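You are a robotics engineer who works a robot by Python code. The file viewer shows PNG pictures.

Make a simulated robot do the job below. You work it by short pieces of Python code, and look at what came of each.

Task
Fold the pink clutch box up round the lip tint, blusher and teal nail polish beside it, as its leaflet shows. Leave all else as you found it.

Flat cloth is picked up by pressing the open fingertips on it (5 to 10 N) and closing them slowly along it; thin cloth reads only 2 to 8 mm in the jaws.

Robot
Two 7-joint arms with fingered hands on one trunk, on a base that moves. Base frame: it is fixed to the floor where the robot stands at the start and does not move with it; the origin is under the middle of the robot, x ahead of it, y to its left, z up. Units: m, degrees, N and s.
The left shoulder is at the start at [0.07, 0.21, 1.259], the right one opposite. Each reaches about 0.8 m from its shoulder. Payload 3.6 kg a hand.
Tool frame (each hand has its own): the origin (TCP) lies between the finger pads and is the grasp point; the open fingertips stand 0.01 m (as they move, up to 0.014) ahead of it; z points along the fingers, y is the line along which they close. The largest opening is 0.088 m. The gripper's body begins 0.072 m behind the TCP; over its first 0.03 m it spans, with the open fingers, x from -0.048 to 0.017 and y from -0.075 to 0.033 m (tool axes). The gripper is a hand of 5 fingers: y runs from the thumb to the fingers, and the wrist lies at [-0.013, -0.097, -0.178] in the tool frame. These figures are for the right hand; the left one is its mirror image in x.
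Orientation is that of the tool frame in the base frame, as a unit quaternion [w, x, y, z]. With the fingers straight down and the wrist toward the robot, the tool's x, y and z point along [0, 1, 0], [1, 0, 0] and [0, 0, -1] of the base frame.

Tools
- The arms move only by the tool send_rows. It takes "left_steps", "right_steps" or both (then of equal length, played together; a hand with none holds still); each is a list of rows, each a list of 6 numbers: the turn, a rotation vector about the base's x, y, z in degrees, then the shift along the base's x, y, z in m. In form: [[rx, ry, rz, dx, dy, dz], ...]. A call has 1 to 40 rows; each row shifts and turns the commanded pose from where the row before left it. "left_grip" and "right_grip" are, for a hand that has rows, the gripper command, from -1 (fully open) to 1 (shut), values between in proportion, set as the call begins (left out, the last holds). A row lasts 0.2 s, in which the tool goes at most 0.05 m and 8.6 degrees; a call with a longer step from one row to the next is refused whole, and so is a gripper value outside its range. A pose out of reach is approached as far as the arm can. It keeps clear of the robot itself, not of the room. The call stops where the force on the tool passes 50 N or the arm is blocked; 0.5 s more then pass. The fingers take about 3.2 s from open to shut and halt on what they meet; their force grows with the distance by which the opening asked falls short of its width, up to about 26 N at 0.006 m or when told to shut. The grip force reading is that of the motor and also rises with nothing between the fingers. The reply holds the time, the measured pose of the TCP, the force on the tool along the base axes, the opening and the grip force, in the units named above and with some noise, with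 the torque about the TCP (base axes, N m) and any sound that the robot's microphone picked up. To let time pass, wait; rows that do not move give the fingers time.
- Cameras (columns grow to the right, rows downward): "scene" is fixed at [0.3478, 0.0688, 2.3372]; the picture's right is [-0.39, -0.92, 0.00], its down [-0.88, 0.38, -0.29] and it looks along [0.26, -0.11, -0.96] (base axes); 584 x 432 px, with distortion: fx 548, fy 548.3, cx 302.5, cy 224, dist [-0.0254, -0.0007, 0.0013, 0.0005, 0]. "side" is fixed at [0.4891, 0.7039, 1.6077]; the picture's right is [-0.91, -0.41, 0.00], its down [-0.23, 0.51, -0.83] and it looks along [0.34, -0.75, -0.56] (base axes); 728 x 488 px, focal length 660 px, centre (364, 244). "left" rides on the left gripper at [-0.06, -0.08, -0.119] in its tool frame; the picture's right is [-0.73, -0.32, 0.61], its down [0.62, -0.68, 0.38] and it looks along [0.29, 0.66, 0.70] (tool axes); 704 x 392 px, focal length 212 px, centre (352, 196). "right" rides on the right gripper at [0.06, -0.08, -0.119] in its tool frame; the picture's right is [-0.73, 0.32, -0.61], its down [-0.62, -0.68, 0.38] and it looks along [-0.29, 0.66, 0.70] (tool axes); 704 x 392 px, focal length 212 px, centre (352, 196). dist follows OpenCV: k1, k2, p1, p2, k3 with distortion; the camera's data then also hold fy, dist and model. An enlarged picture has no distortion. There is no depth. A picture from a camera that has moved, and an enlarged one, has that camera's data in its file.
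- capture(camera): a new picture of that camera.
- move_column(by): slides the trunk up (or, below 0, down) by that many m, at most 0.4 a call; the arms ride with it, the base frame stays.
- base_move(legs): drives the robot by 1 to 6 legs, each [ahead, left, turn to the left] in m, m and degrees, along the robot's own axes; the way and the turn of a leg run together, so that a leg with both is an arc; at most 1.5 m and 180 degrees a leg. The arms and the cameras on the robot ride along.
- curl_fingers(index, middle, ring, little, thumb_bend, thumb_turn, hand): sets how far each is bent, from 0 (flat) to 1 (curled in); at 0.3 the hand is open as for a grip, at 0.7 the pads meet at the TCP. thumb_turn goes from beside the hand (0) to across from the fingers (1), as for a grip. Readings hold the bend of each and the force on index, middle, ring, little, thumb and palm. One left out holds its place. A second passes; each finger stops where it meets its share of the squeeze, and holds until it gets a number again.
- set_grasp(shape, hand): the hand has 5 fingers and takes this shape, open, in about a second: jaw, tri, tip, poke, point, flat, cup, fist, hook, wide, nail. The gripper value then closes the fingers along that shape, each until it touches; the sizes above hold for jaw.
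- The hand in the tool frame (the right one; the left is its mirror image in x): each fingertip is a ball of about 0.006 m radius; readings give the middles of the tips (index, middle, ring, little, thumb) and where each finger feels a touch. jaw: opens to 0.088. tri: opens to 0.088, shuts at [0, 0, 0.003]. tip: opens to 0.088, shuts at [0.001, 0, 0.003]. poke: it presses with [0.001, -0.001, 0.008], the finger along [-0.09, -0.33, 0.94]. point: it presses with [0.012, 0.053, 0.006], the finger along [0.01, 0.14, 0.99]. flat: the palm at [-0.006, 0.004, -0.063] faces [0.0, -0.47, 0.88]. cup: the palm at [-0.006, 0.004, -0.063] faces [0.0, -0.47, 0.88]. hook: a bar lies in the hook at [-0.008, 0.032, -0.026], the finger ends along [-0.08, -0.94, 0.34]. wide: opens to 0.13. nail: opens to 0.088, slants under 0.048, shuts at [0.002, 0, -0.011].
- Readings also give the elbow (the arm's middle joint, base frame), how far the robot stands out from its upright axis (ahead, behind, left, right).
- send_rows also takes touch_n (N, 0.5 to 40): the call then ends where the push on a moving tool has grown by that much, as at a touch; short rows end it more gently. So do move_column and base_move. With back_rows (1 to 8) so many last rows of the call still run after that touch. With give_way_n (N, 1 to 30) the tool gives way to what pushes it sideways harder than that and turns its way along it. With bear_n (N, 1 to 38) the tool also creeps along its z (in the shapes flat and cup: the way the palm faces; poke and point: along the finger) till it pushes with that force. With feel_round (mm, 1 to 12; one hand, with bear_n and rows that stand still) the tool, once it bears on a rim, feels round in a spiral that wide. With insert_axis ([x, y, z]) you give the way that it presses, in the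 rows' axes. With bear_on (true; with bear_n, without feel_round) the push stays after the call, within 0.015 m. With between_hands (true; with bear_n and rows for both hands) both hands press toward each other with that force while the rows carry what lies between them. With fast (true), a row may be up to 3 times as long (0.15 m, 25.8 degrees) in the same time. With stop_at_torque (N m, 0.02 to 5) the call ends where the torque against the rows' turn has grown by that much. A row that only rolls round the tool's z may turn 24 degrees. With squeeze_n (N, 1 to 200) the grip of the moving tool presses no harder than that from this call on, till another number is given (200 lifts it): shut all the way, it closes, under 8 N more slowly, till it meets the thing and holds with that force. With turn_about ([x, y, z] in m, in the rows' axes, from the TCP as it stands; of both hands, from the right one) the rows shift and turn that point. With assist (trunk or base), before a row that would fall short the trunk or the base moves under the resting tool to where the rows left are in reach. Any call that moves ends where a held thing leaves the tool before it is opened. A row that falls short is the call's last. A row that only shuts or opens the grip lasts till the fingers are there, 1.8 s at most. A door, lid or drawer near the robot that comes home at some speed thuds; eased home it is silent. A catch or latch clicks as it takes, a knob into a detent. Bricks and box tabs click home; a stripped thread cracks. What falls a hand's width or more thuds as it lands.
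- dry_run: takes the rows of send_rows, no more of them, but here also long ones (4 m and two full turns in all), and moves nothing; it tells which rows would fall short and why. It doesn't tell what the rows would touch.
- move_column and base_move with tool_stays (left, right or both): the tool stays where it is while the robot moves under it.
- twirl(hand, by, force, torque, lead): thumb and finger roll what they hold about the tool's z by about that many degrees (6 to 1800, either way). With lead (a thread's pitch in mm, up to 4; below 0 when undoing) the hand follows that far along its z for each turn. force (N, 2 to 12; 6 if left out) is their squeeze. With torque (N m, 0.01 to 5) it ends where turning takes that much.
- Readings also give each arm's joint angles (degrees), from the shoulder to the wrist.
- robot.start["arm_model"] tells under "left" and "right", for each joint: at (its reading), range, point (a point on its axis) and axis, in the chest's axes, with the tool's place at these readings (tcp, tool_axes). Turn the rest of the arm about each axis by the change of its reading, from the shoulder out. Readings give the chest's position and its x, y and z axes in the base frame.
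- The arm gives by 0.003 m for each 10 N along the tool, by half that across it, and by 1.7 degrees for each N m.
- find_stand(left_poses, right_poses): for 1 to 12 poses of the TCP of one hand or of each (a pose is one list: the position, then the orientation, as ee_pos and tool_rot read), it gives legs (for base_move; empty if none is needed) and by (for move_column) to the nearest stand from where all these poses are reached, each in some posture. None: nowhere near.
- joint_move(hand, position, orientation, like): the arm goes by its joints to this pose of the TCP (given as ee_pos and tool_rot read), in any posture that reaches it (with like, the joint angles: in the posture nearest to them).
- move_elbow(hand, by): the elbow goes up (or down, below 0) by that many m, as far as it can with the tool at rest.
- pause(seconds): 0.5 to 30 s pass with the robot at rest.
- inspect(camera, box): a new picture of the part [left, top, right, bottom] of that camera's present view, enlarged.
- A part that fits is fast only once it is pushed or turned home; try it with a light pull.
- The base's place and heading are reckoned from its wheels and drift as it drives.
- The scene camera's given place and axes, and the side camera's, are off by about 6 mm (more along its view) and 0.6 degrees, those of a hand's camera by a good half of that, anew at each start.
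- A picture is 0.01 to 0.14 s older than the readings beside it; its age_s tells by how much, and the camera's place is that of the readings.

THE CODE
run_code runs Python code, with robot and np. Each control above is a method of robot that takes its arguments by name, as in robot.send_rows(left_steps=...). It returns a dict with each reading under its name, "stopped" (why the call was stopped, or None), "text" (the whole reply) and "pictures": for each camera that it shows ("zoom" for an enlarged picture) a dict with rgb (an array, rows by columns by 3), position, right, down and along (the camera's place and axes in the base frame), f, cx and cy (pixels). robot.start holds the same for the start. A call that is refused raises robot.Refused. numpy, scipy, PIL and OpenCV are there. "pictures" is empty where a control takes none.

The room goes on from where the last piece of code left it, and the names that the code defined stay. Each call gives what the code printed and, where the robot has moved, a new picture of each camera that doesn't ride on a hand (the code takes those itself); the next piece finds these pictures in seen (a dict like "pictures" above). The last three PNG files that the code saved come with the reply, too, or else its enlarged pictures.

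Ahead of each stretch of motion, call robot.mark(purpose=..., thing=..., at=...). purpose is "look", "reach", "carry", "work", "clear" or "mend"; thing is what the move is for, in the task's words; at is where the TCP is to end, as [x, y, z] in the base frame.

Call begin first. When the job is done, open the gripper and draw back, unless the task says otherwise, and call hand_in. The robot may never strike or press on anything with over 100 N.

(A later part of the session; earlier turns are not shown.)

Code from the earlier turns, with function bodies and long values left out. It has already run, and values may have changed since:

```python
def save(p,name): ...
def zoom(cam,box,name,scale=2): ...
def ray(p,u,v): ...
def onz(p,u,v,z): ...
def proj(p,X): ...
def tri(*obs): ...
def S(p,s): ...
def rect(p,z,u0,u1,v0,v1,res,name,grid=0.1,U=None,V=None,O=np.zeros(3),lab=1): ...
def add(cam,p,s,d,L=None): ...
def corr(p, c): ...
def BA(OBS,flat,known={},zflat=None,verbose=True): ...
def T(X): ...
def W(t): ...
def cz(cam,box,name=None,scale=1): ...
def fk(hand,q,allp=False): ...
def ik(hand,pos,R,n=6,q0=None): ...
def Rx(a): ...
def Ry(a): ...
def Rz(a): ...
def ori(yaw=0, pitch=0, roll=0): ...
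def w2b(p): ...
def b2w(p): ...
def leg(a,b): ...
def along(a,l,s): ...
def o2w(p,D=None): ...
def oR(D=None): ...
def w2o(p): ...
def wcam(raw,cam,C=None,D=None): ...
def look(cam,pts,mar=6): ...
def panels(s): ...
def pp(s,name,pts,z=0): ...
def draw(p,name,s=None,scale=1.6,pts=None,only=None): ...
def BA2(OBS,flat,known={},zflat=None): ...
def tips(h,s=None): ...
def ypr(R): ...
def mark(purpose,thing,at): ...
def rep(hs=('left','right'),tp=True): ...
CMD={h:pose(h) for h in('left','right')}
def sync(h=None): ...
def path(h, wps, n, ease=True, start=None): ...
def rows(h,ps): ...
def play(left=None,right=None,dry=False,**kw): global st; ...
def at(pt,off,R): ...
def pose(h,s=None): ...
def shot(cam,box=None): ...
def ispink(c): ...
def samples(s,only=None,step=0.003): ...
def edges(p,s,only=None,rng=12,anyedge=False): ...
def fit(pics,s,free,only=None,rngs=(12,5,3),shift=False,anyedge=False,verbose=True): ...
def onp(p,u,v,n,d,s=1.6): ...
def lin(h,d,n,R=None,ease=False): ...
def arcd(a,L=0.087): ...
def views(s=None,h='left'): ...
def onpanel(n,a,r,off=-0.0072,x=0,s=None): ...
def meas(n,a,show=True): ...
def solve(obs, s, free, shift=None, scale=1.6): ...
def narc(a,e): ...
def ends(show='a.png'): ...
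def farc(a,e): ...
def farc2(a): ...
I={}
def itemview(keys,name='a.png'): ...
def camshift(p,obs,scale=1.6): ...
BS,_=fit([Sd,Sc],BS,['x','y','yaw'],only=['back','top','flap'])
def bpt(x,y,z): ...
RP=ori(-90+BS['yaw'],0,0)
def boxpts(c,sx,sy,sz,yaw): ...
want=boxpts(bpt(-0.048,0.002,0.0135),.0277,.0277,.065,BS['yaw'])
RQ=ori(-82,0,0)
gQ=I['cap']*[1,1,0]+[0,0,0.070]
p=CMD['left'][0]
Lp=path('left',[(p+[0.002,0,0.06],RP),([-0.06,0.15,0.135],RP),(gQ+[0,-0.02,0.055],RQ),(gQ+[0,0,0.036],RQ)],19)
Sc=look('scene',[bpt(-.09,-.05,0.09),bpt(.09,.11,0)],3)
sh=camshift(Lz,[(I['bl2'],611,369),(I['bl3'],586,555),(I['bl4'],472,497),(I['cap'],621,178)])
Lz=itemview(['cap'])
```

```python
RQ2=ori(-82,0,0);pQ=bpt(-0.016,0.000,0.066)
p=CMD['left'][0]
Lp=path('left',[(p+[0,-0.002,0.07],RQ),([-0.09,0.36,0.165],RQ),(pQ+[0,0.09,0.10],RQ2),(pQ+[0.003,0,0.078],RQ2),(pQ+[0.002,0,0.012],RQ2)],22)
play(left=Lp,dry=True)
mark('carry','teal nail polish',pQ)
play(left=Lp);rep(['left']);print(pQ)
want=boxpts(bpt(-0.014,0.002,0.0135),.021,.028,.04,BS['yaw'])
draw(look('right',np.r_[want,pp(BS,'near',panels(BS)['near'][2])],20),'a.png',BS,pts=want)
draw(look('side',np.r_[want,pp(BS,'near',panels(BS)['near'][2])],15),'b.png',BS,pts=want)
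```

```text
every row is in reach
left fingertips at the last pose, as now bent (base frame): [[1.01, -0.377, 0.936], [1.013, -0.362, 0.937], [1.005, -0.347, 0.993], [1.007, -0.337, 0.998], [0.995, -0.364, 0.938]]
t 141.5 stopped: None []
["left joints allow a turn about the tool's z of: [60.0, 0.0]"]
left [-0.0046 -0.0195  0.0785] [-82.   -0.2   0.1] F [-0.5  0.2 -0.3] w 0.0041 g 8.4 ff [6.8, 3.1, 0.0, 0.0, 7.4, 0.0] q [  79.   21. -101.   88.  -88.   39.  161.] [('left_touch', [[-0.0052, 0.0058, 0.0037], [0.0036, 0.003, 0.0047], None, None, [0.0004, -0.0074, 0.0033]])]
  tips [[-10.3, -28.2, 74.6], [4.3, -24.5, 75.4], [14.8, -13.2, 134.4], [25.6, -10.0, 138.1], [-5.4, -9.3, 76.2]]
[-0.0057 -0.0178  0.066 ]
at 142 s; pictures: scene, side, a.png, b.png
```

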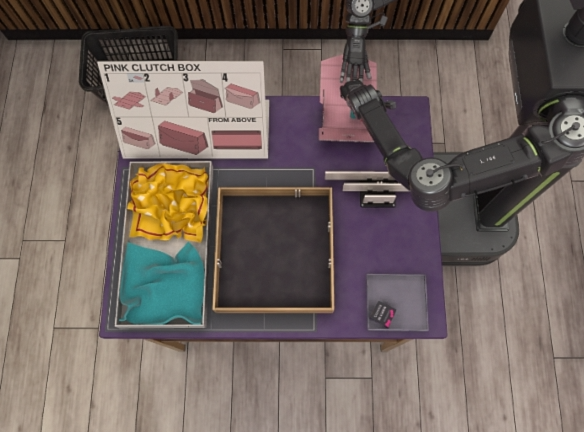

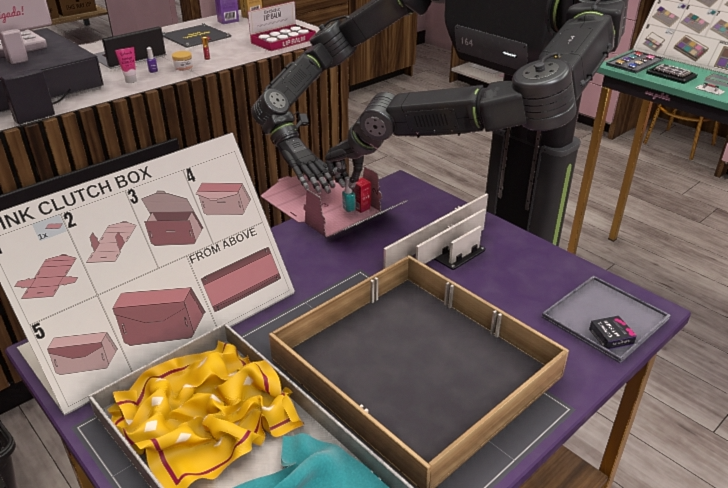

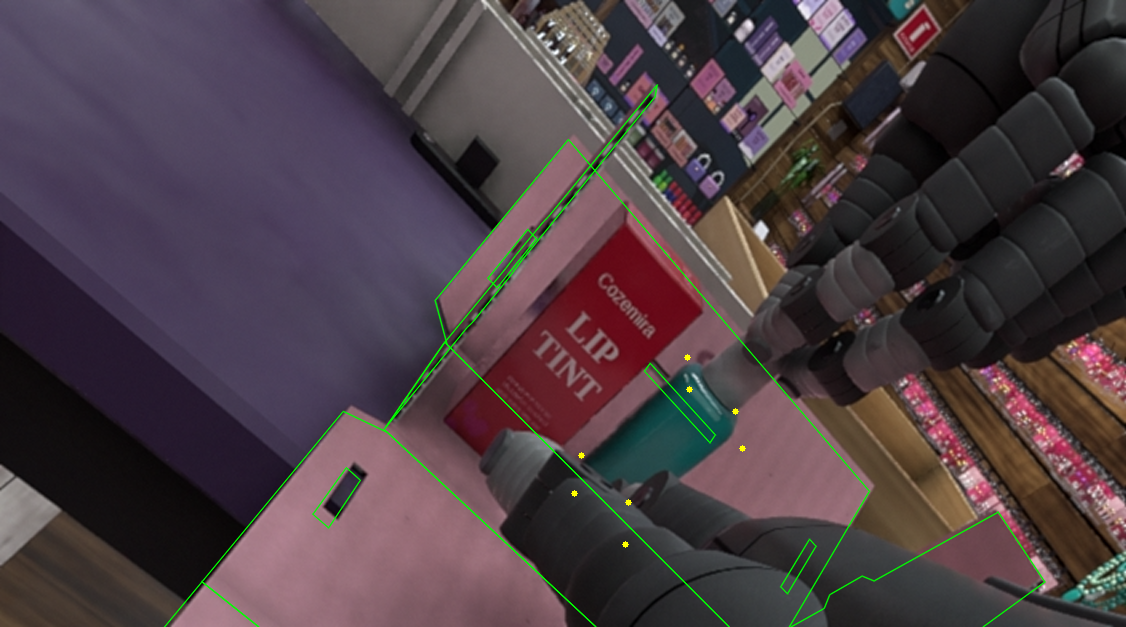

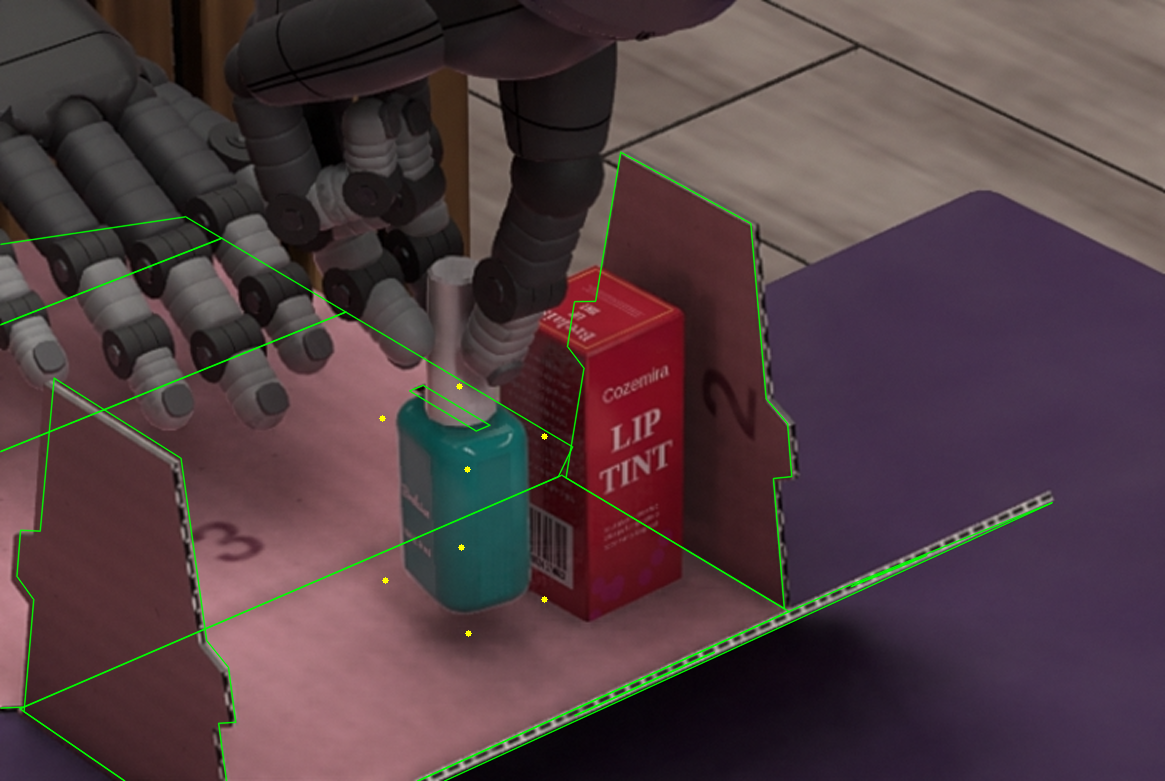

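```python
Lp=lin('left',[-0.002,0.0015,-0.007],2);Lp+=[(Lp[-1][0]+[0,0,-0.0013*i],RQ2) for i in range(1,10)]
play(left=Lp,touch_n=1.5);rep(['left'])
mark('clear','teal nail polish',CMD['left'][0]+[0,0,0.05])
play(left=[CMD['left']]*2,left_grip=0.3);rep(['left'])
draw(look('side',np.r_[want,pp(BS,'near',panels(BS)['near'][2])],15),'b.png')
BC=np.mean([I['bl%d'%i] for i in range(1,5)],0);d=I['bl1']-I['bl2']+I['bl4']-I['bl3'];by=np.degrees(np.arctan2(d[1],d[0]));print(BC,by)
RB=ori(by,0,0);gB=BC*[1,1,0]+RB@[-0.008,0,0]+[0,0,0.021]
p=CMD['left'][0]
Lp=path('left',[(p+[0.0,0,0.05],RQ2),([-0.02,0.15,0.13],ori(-75,0,0)),(gB+[0,-0.05,0.09],ori(by-6,0,0)),(gB+[0,0,0.035],RB)],19)
play(left=Lp,dry=True)
```

```text
t 143.8 stopped: stopped in row 9 (left hand): the force on the tool changed by as much as was asked; the commanded pose now lies on the row's line, as far along as the tool got []
["left joints allow a turn about the tool's z of: [60.0, 0.0]", "stopped in row 9 (left hand): the force on the tool changed by as much as was asked; the commanded pose now lies on the row's line, as far along as the tool got"]
left [-0.0061 -0.0184  0.067 ] [-82.   -0.2   0.1] F [-0.1 -0.8 -0.4] w 0.0042 g 8.3 ff [6.3, 2.8, 0.1, 0.0, 7.0, 0.0] q [  78.   21. -101.   87.  -89.   39.  160.] [('left_touch', [[-0.0056, 0.0045, 0.0037], [0.0049, 0.0031, 0.0039], None, None, [-0.0002, -0.007, 0.0033]])]
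  tips [[-12.4, -26.6, 64.3], [2.8, -23.4, 63.9], [13.2, -12.1, 122.9], [24.1, -8.9, 126.6], [-5.7, -7.7, 64.6]]
t 146.5 stopped: None []
["left joints allow a turn about the tool's z of: [60.0, 0.0]"]
left [-0.0052 -0.0161  0.0649] [-82.   -0.2   0.1] F [-0.7  0.4 -1. ] w 0.0299 g 0.0 ff [0.1, 0.0, 0.0, 0.1, 0.1, 0.0] q [  78.   21. -101.   87.  -89.   38.  160.] [('left_mean force', [-0.16, 0.11, 0.08])]
  tips [[-9.0, -38.2, 60.8], [4.5, -36.7, 62.0], [14.7, -7.4, 111.5], [23.0, -5.7, 117.1], [-8.5, 7.0, 62.8]]
[-0.057   0.5706  0.0251] -28.536277730338146
every row is in reach
left fingertips at the last pose, as now bent (base frame): [[0.463, -0.197, 0.912], [0.454, -0.186, 0.913], [0.424, -0.193, 0.963], [0.417, -0.187, 0.968], [0.424, -0.22, 0.913]]
at 146 s; pictures: scene, side, b.png
```

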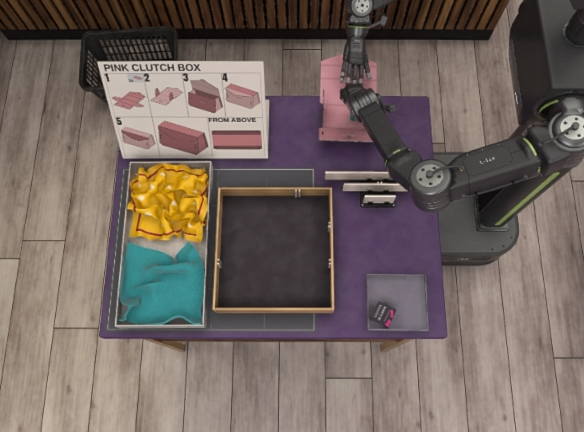

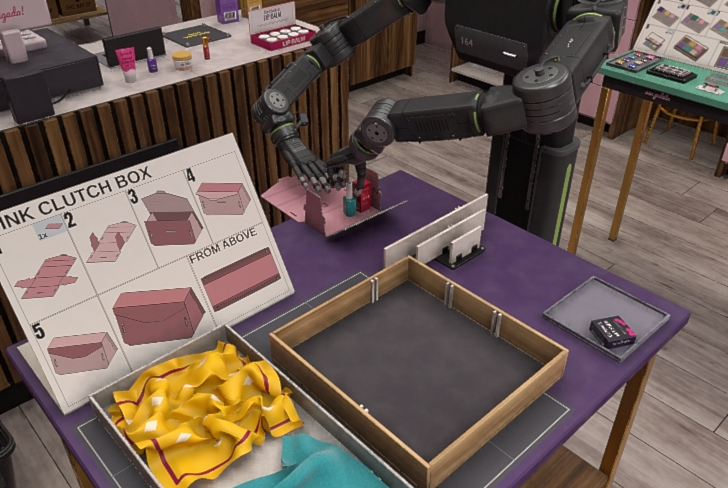

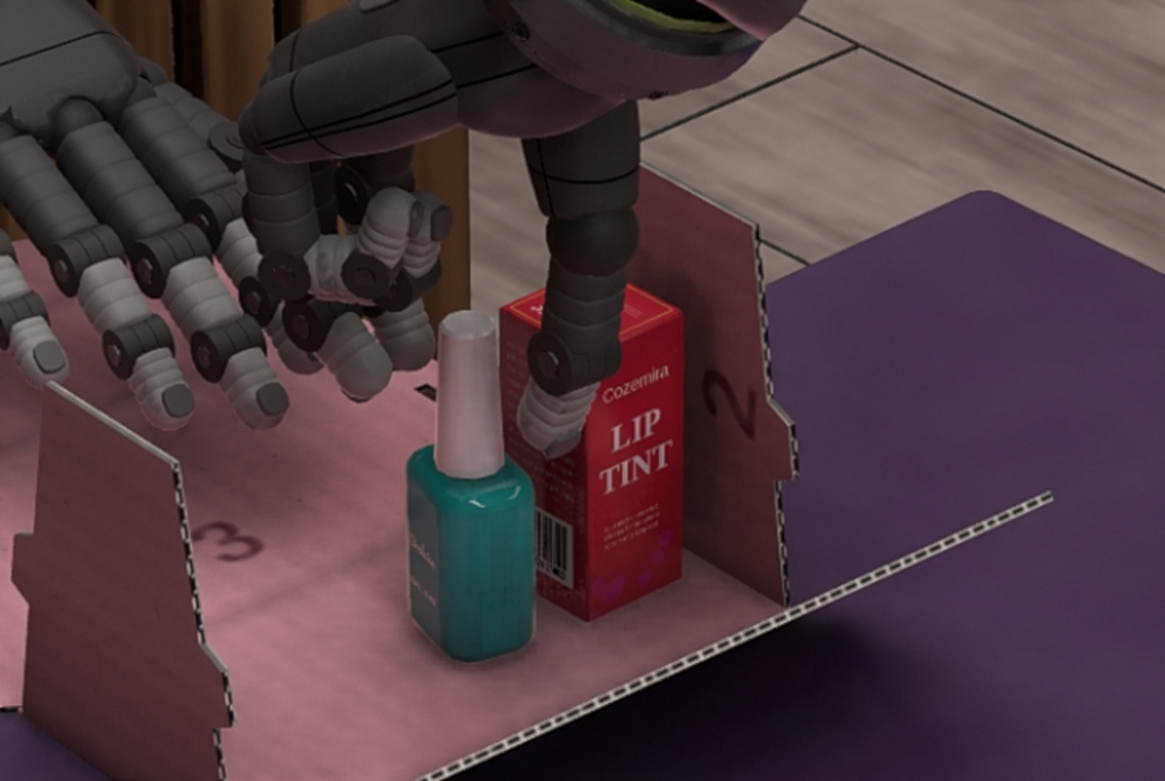

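```python
mark('reach','blusher',gB)
play(left=Lp,left_grip=-0.55);rep(['left'])
Lz=itemview(['bl1','bl2','bl3','bl4'])
Sc=look('scene',[bpt(-.09,-.05,0.09),bpt(.09,.11,0)],3);draw(Sc,'b.png',BS,scale=2)
draw(look('side',np.r_[tips('left'),[BC]],25),'c.png',pts=tips('left')[[0,1,4]])
```

```text
Traceback (most recent call last):
  File "code62", line 3, in <module>
    play(left=Lp,left_grip=-0.55);rep(['left'])
    ~~~~^^^^^^^^^^^^^^^^^^^^^^^^^
  File "code18", line 25, in play
    st=robot.send_rows(**a,**kw)
Refused: row 6 steps farther than a row can; nothing moved
at 146 s; pictures: scene, side
```

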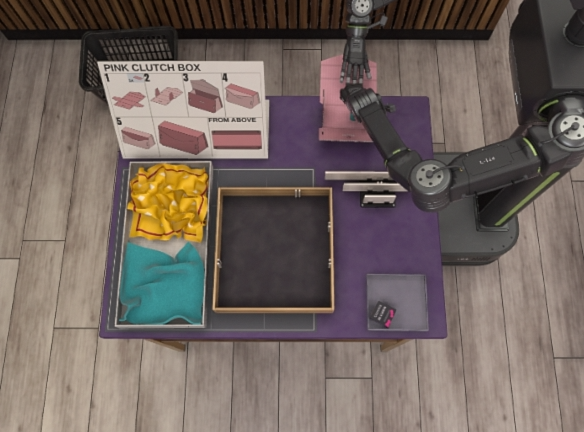

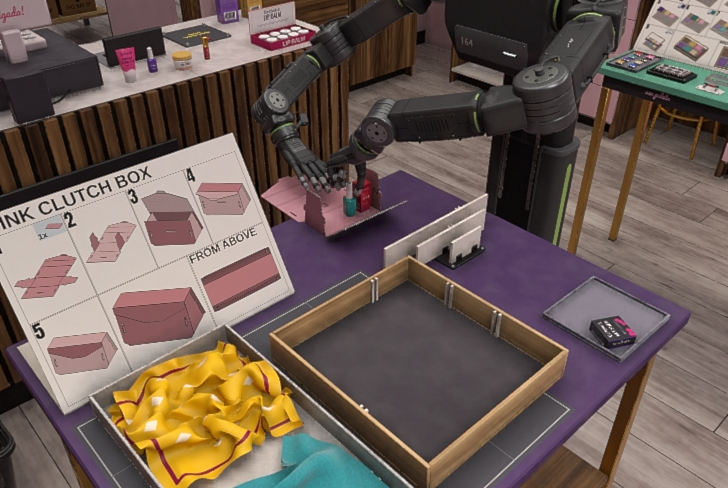

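```python
Lp=path('left',[(p+[0.0,0,0.05],RQ2),([-0.02,0.15,0.13],ori(-75,0,0)),(gB+[0,-0.05,0.09],ori(by-6,0,0)),(gB+[0,0,0.035],RB)],22)
mark('reach','blusher',gB)
play(left=Lp,left_grip=-0.55);rep(['left'])
Lz=itemview(['bl1','bl2','bl3','bl4'])
Sc=look('scene',[bpt(-.09,-.05,0.09),bpt(.09,.11,0)],3);draw(Sc,'b.png',BS,scale=2)
draw(look('side',np.r_[tips('left'),[BC]],25),'c.png',pts=tips('left')[[0,1,4]])
```

```text
t 152.1 stopped: None []
["left joints allow a turn about the tool's z of: [50.0, -10.0]"]
left [-0.0616  0.5644  0.0549] [-28.6   0.   -0.1] F [-0.3 -0.8  0.6] w 0.0706 g 0.1 ff [0.0, 0.0, 0.0, 0.0, 0.0, 0.0] q [  69.   88. -100.   80.  -46.   35.  115.] []
  tips [[-29.4, 539.9, 50.8], [-22.8, 551.8, 52.1], [-56.8, 585.8, 101.4], [-53.2, 593.5, 107.0], [-97.9, 584.5, 51.6]]
at 152 s; pictures: scene, side, a.png, b.png, c.png
```

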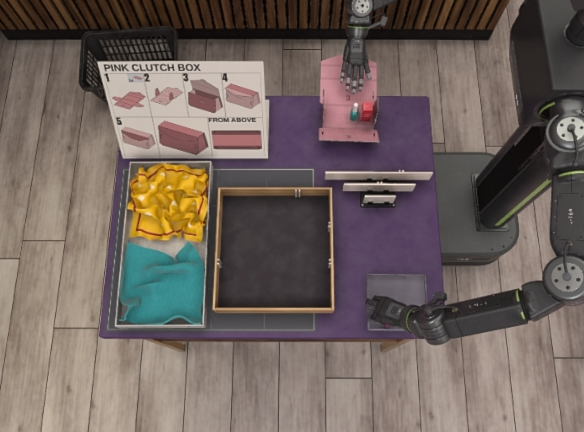

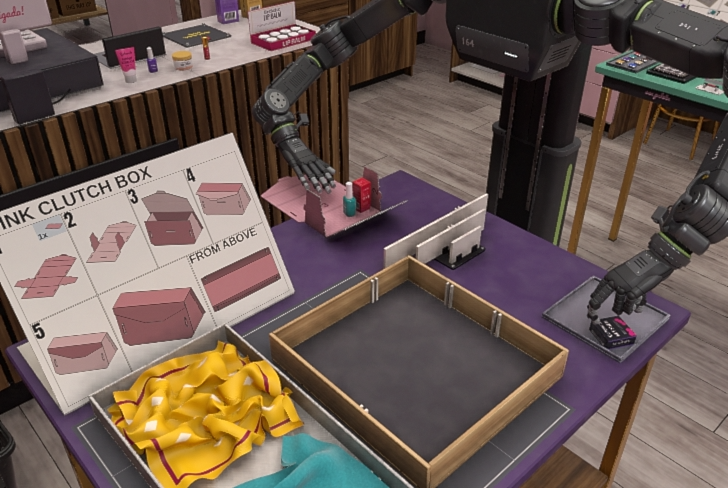

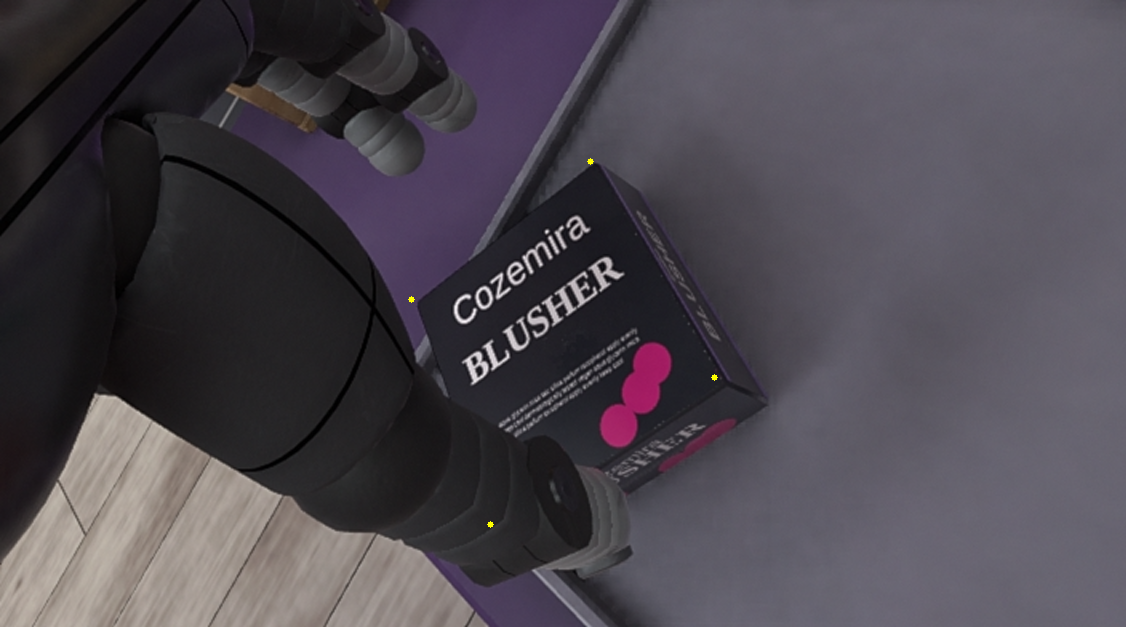

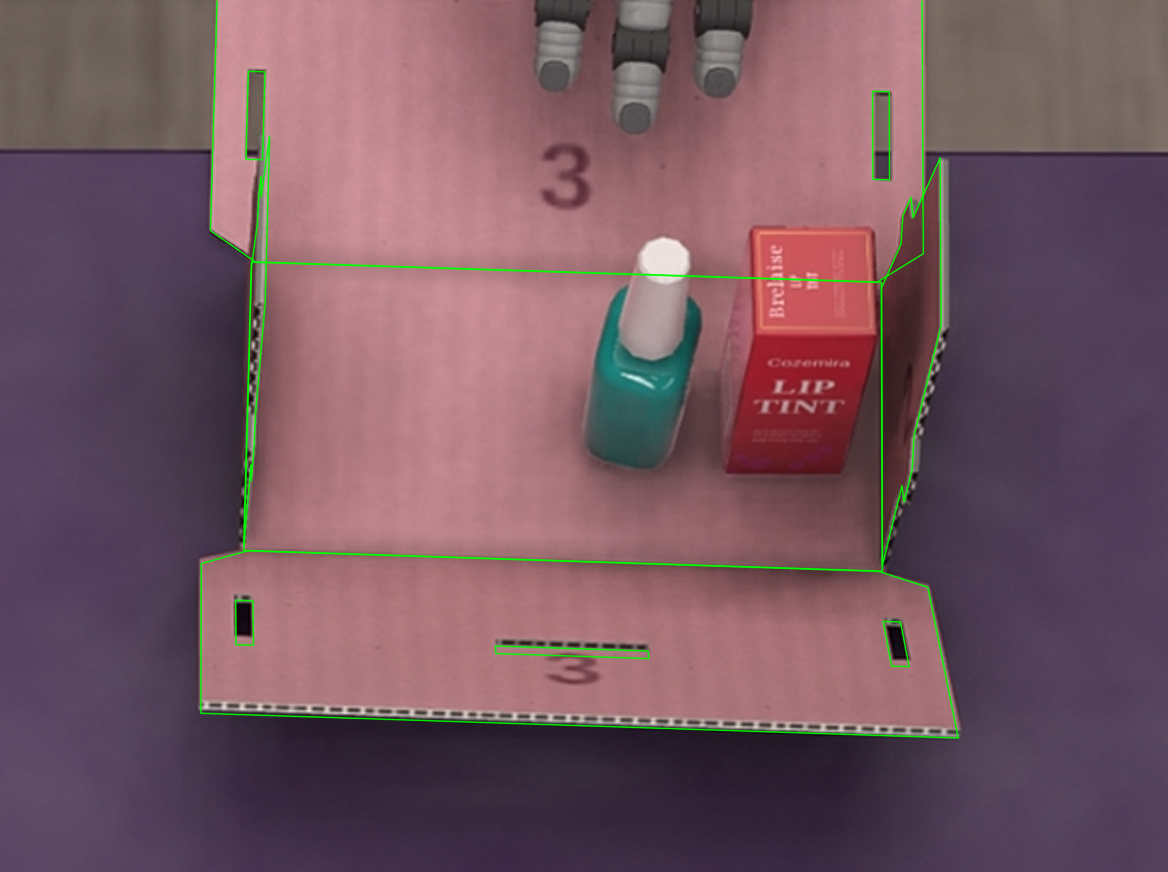

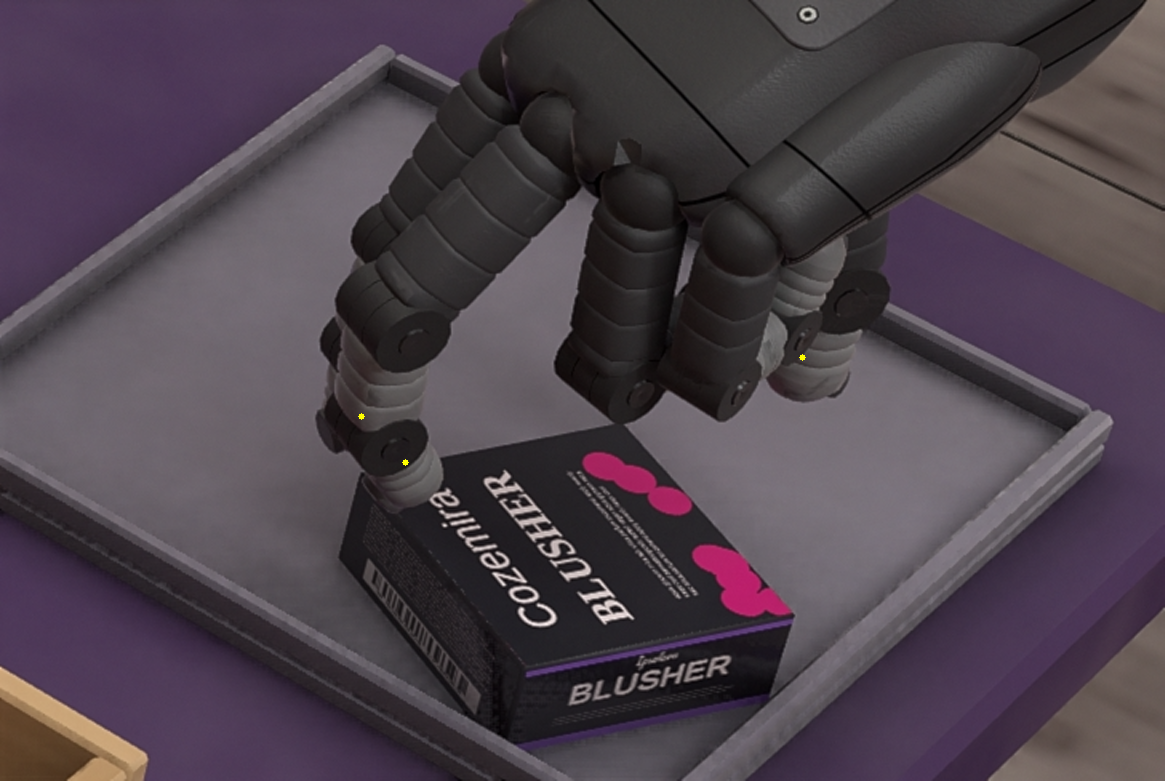

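```python
BS['front']=39.7
sh=camshift(Lz,[(I['bl1'],598,160),(I['bl2'],725,381),(I['bl4'],417,302)])
sync('left')
g=gB-[sh[0]*0.5,sh[1],0];g[2]=0.025
play(left=path('left',[(g,RB)],5),left_grip=-0.38);rep(['left'])
play(left=[CMD['left']]*3,left_grip=1,squeeze_n=8);rep(['left'])
Lz=itemview(['bl1','bl2','bl3','bl4'])
draw(look('side',np.r_[tips('left'),[BC]],25),'c.png',pts=tips('left')[[0,1,4]])
```

```text
shift mm [ 2.4  0.6 -0.8] res 1.0
t 153.6 stopped: None []
["left joints allow a turn about the tool's z of: [50.0, -10.0]"]
left [-0.0608  0.5643  0.0263] [-28.6   0.   -0.1] F [ 0.1 -0.3  0.2] w 0.0585 g 0.0 ff [0.0, 0.0, 0.1, 0.0, 0.0, 0.1] q [  65.   85. -101.   76.  -38.   32.  108.] []
  tips [[-33.0, 541.3, 23.7], [-25.7, 553.4, 23.5], [-55.9, 585.2, 73.2], [-51.8, 595.2, 78.0], [-93.3, 581.7, 24.2]]
t 155.5 stopped: None []
["left joints allow a turn about the tool's z of: [50.0, -10.0]"]
left [-0.0607  0.564   0.0264] [-28.6   0.   -0.1] F [ 0.8  0.4 -0.2] w 0.0468 g 7.7 ff [4.1, 3.4, 0.1, 0.0, 7.3, 0.0] q [  65.   85. -101.   76.  -38.   32.  108.] [('left_mean force', [-0.08, 0.07, 0.34]), ('left_touch', [[-0.0073, 0.0249, 0.0043], [0.0075, 0.0247, 0.0031], None, None, [0.0001, -0.0265, 0.003]])]
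  tips [[-38.7, 544.1, 22.7], [-31.5, 556.7, 23.6], [-56.4, 584.1, 77.9], [-52.6, 593.8, 84.2], [-88.6, 578.7, 23.9]]
at 156 s; pictures: scene, side, a.png, c.png
```

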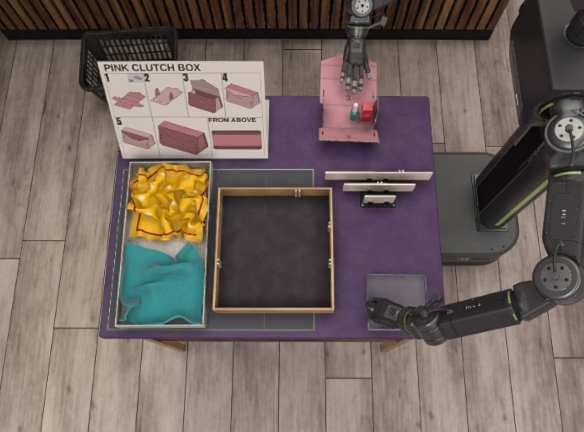

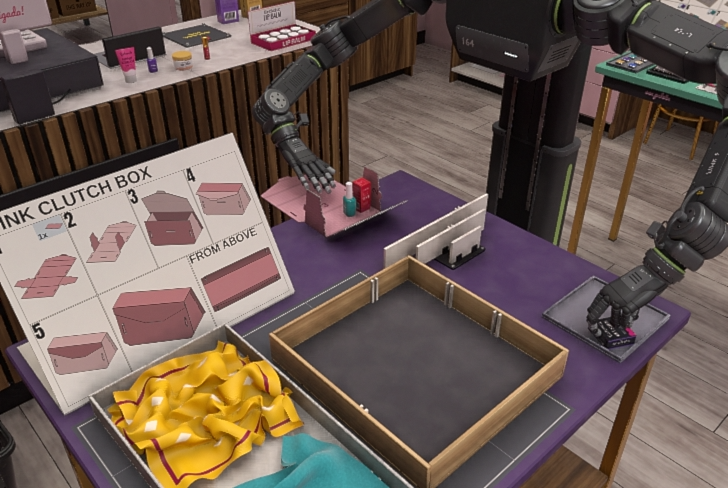

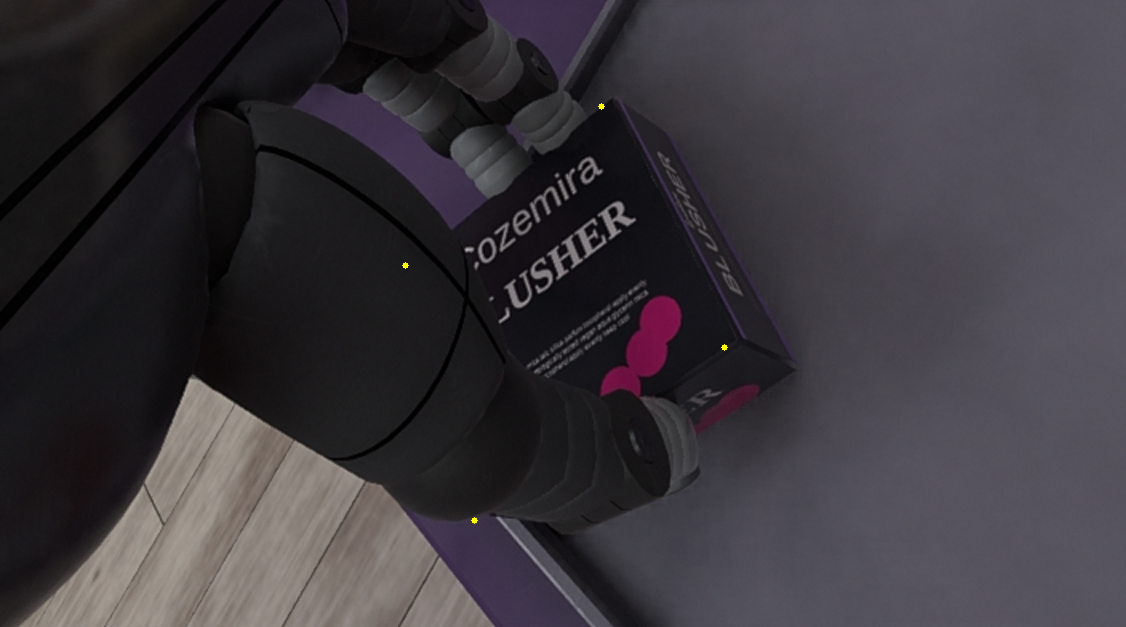

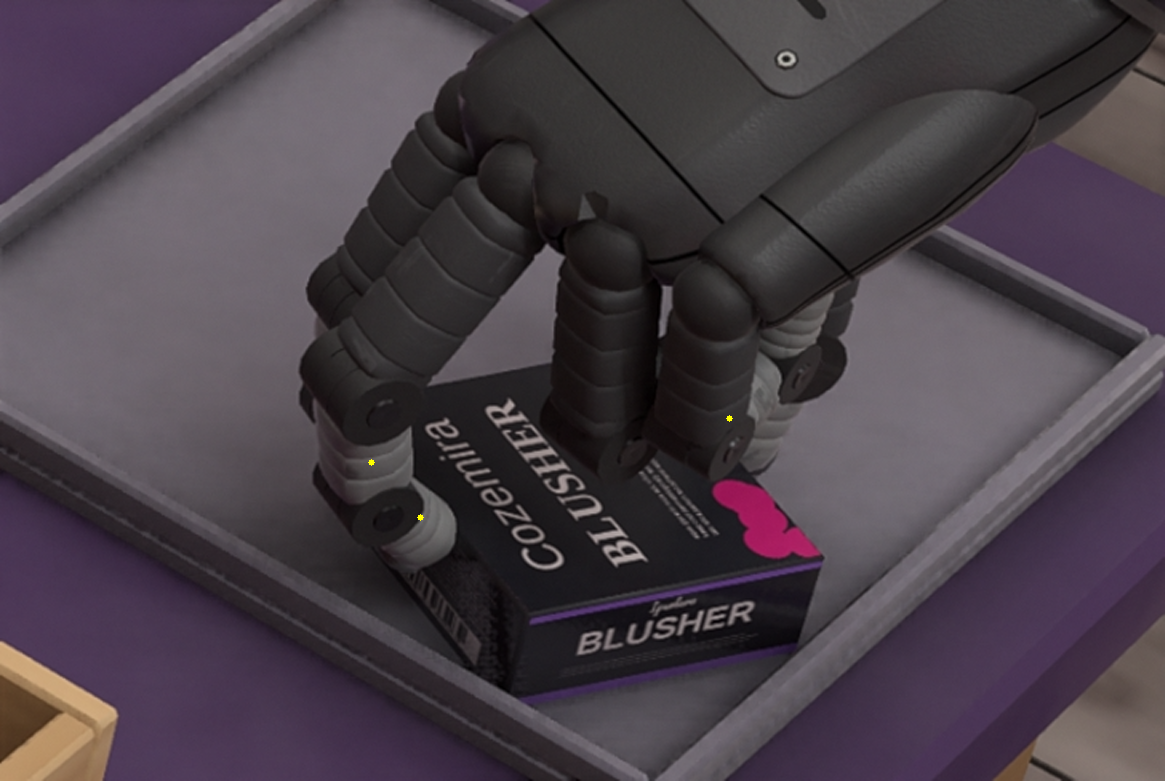

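```python
pB=bpt(0.021,-0.001,0.020)
p=CMD['left'][0]
Lp=path('left',[(p+[0,0,0.07],RB),([-0.04,0.40,0.135],ori(-50,0,0)),(pB+[0,0.10,0.11],ori(-88,0,0)),(pB+[0,0.003,0.092],RP),(pB+[0,0,0.052],RP)],23)
play(left=Lp,dry=True)
mark('carry','blusher',pB)
play(left=Lp);rep(['left']);print(pB)
want=boxpts(bpt(0.0275,0.0,0.0535),.0515,.0515,.0185,BS['yaw'])
draw(look('left',np.r_[want,[bpt(-0.03,0,0)]],30),'a.png',BS,pts=want)
draw(look('side',np.r_[want,pp(BS,'far',panels(BS)['far'][2]),[bpt(-0.03,0,0.1)]],12),'b.png',BS,pts=want)
draw(look('scene',[bpt(-.09,-.05,0.12),bpt(.09,.08,0)],3),'c.png',BS,scale=2,pts=want)
```

```text
every row is in reach
left fingertips at the last pose, as now bent (base frame): [[1.044, -0.354, 0.929], [1.05, -0.341, 0.93], [1.023, -0.315, 0.985], [1.026, -0.305, 0.991], [0.992, -0.322, 0.93]]
t 161.4 stopped: None []
["left joints allow a turn about the tool's z of: [40.0, -20.0]"]
left [ 0.0307 -0.02    0.0732] [-92.9  -0.1   0.1] F [ 0.  -0.3  0.2] w 0.0461 g 8.2 ff [4.4, 3.3, 0.0, 0.0, 7.6, 0.1] q [ 76.  15. -96.  70. -72.  48. 131.] [('left_touch', [[-0.0087, 0.0251, 0.0032], [0.0069, 0.025, 0.0031], None, None, [-0.0003, -0.0276, 0.0018]])]
  tips [[21.6, -48.9, 70.5], [36.8, -49.5, 70.4], [51.9, -17.3, 128.1], [62.3, -17.7, 131.9], [32.5, 10.2, 71.1]]
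[ 0.0312 -0.0207  0.02  ]
at 161 s; pictures: scene, side, a.png, b.png, c.png
```

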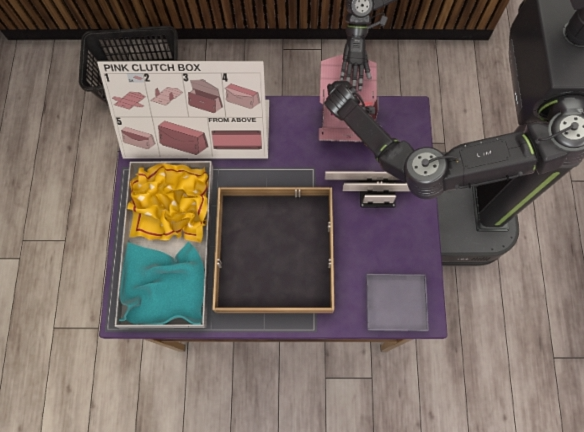

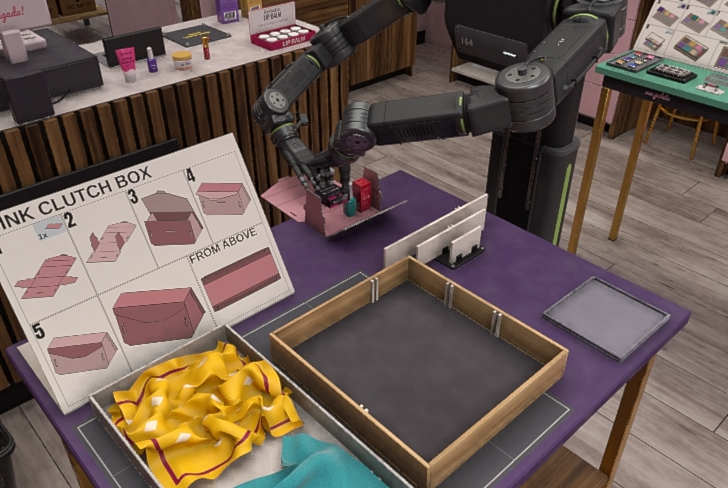

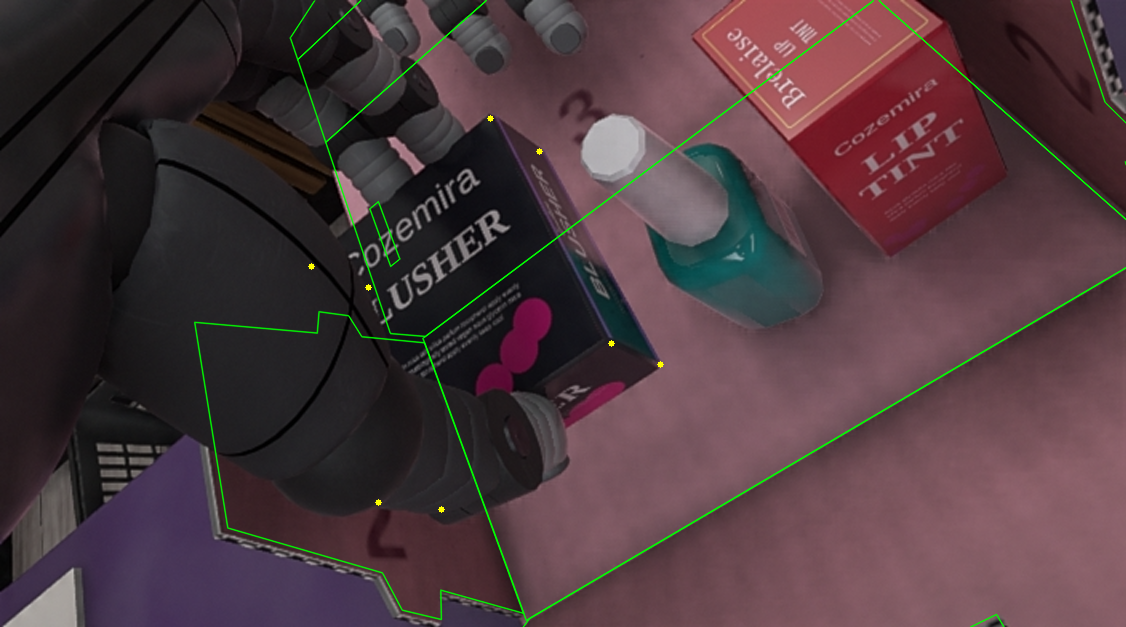

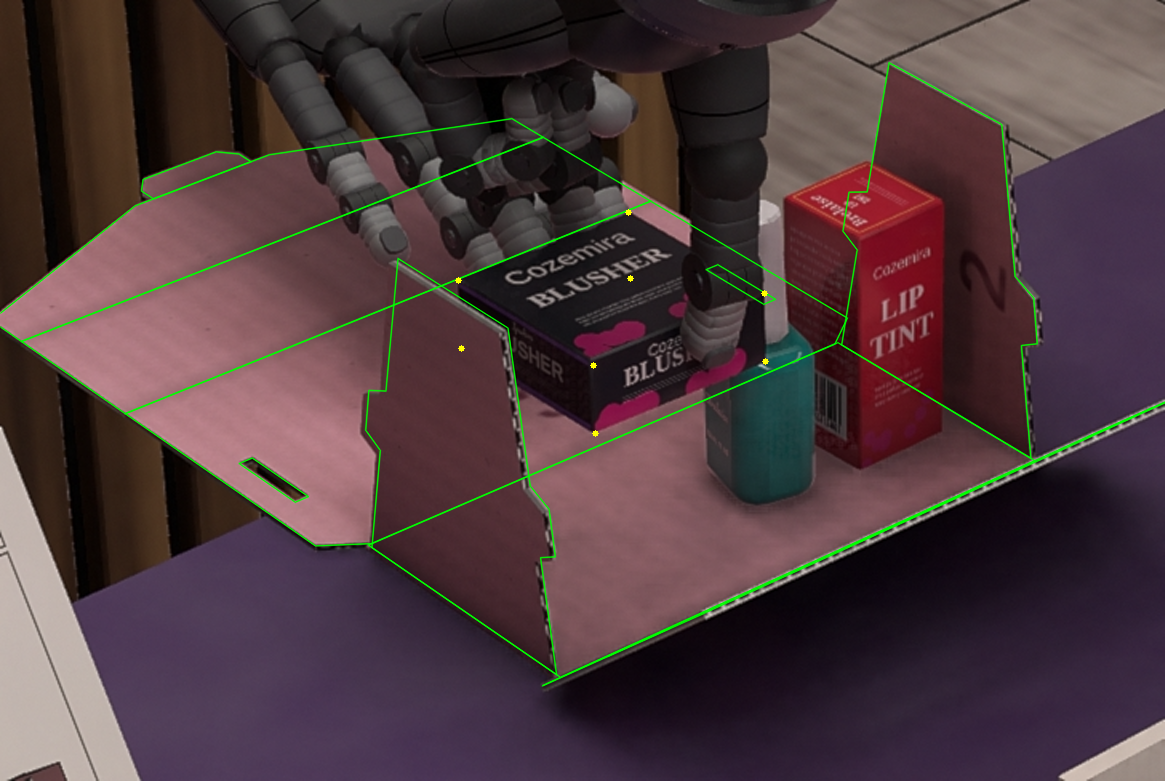

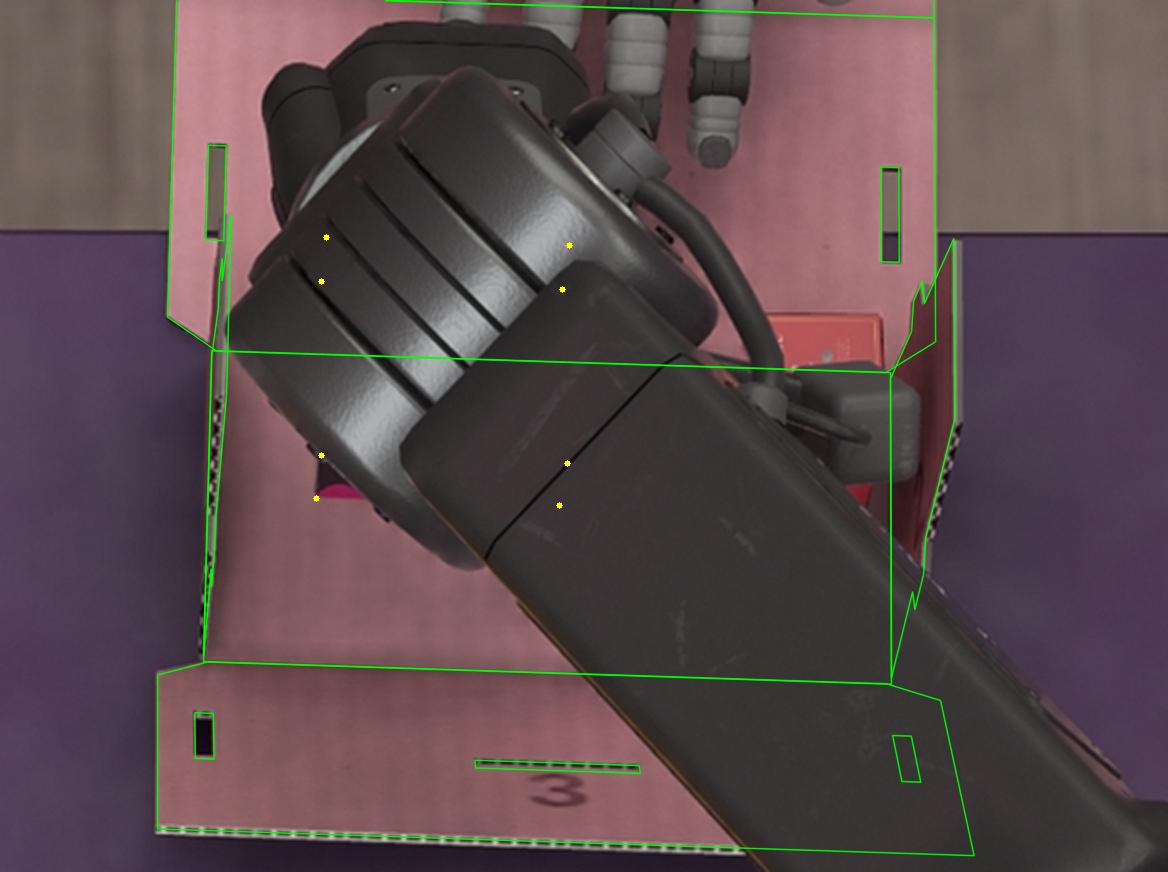

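```python
Lp=lin('left',[0,0,-0.046],9);Lp+=[(Lp[-1][0]+[0,0,-0.0013*i],RP) for i in range(1,11)]
play(left=Lp,touch_n=1.5);rep(['left'])
mark('clear','blusher',CMD['left'][0]+[0,0,0.085])
play(left=[CMD['left']]*2,left_grip=-0.45);rep(['left'])
play(left=lin('left',[0,0,0.087],8,ease=True));rep(['left'])
Sd,Sc=views();BS,_=fit([Sd,Sc],BS,['x','y','yaw'],only=['back','top','flap'])
Se=ends('a.png');draw(Se,'b.png')
Rz_=look('right',np.r_[pp(BS,'near',panels(BS)['near'][2]),[bpt(-0.08,-0.09,0)]],15);draw(Rz_,'c.png')
```

```text
t 164.9 stopped: stopped in row 15 (left hand): the force on the tool changed by as much as was asked; the commanded pose now lies on the row's line, as far along as the tool got []
["left joints allow a turn about the tool's z of: [30.0, -20.0]", "stopped in row 15 (left hand): the force on the tool changed by as much as was asked; the commanded pose now lies on the row's line, as far along as the tool got"]
left [ 0.032  -0.0198  0.0215] [-92.9  -0.    0. ] F [-0.4 -0.1  0.7] w 0.0463 g 8.3 ff [4.5, 3.4, 0.0, 0.0, 7.6, 0.0] q [ 71.  12. -96.  63. -72.  46. 125.] [('left_touch', [[-0.0078, 0.0254, 0.0024], [0.0066, 0.0246, 0.0023], None, None, [-0.0009, -0.027, 0.0016]])]
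  tips [[22.9, -48.7, 18.8], [38.1, -49.3, 18.7], [53.3, -17.0, 76.3], [63.7, -17.4, 80.1], [33.8, 10.4, 19.3]]
t 166.6 stopped: None []
["left joints allow a turn about the tool's z of: [30.0, -20.0]"]
left [ 0.032  -0.0197  0.0214] [-92.9  -0.    0. ] F [-0.1 -0.   0.8] w 0.0639 g 0.1 ff [0.0, 0.0, 0.0, 0.0, 0.0, 0.0] q [ 71.  12. -96.  63. -72.  46. 125.] [('left_mean force', [0.18, -0.11, -0.02])]
  tips [[22.5, -57.4, 18.2], [36.6, -58.2, 17.8], [53.1, -14.3, 68.8], [63.9, -14.2, 73.3], [34.0, 19.2, 18.7]]
t 168.7 stopped: None []
["left joints allow a turn about the tool's z of: [40.0, -20.0]"]
left [ 0.0319 -0.0209  0.1091] [-92.9  -0.1   0.1] F [ 0.  -0.1  0.6] w 0.0639 g 0.0 ff [0.0, 0.1, 0.1, 0.0, 0.1, 0.1] q [ 80.  16. -95.  73. -71.  51. 134.] []
  tips [[22.4, -58.6, 105.9], [36.4, -59.4, 105.5], [52.8, -15.6, 156.6], [61.6, -15.9, 161.2], [33.9, 17.9, 106.5]]
n [114, 153] med 0.48 {'x': 0.0106, 'y': -0.0185, 'yaw': -3.07} shift []
at 169 s; pictures: scene, side, a.png, b.png, c.png
```

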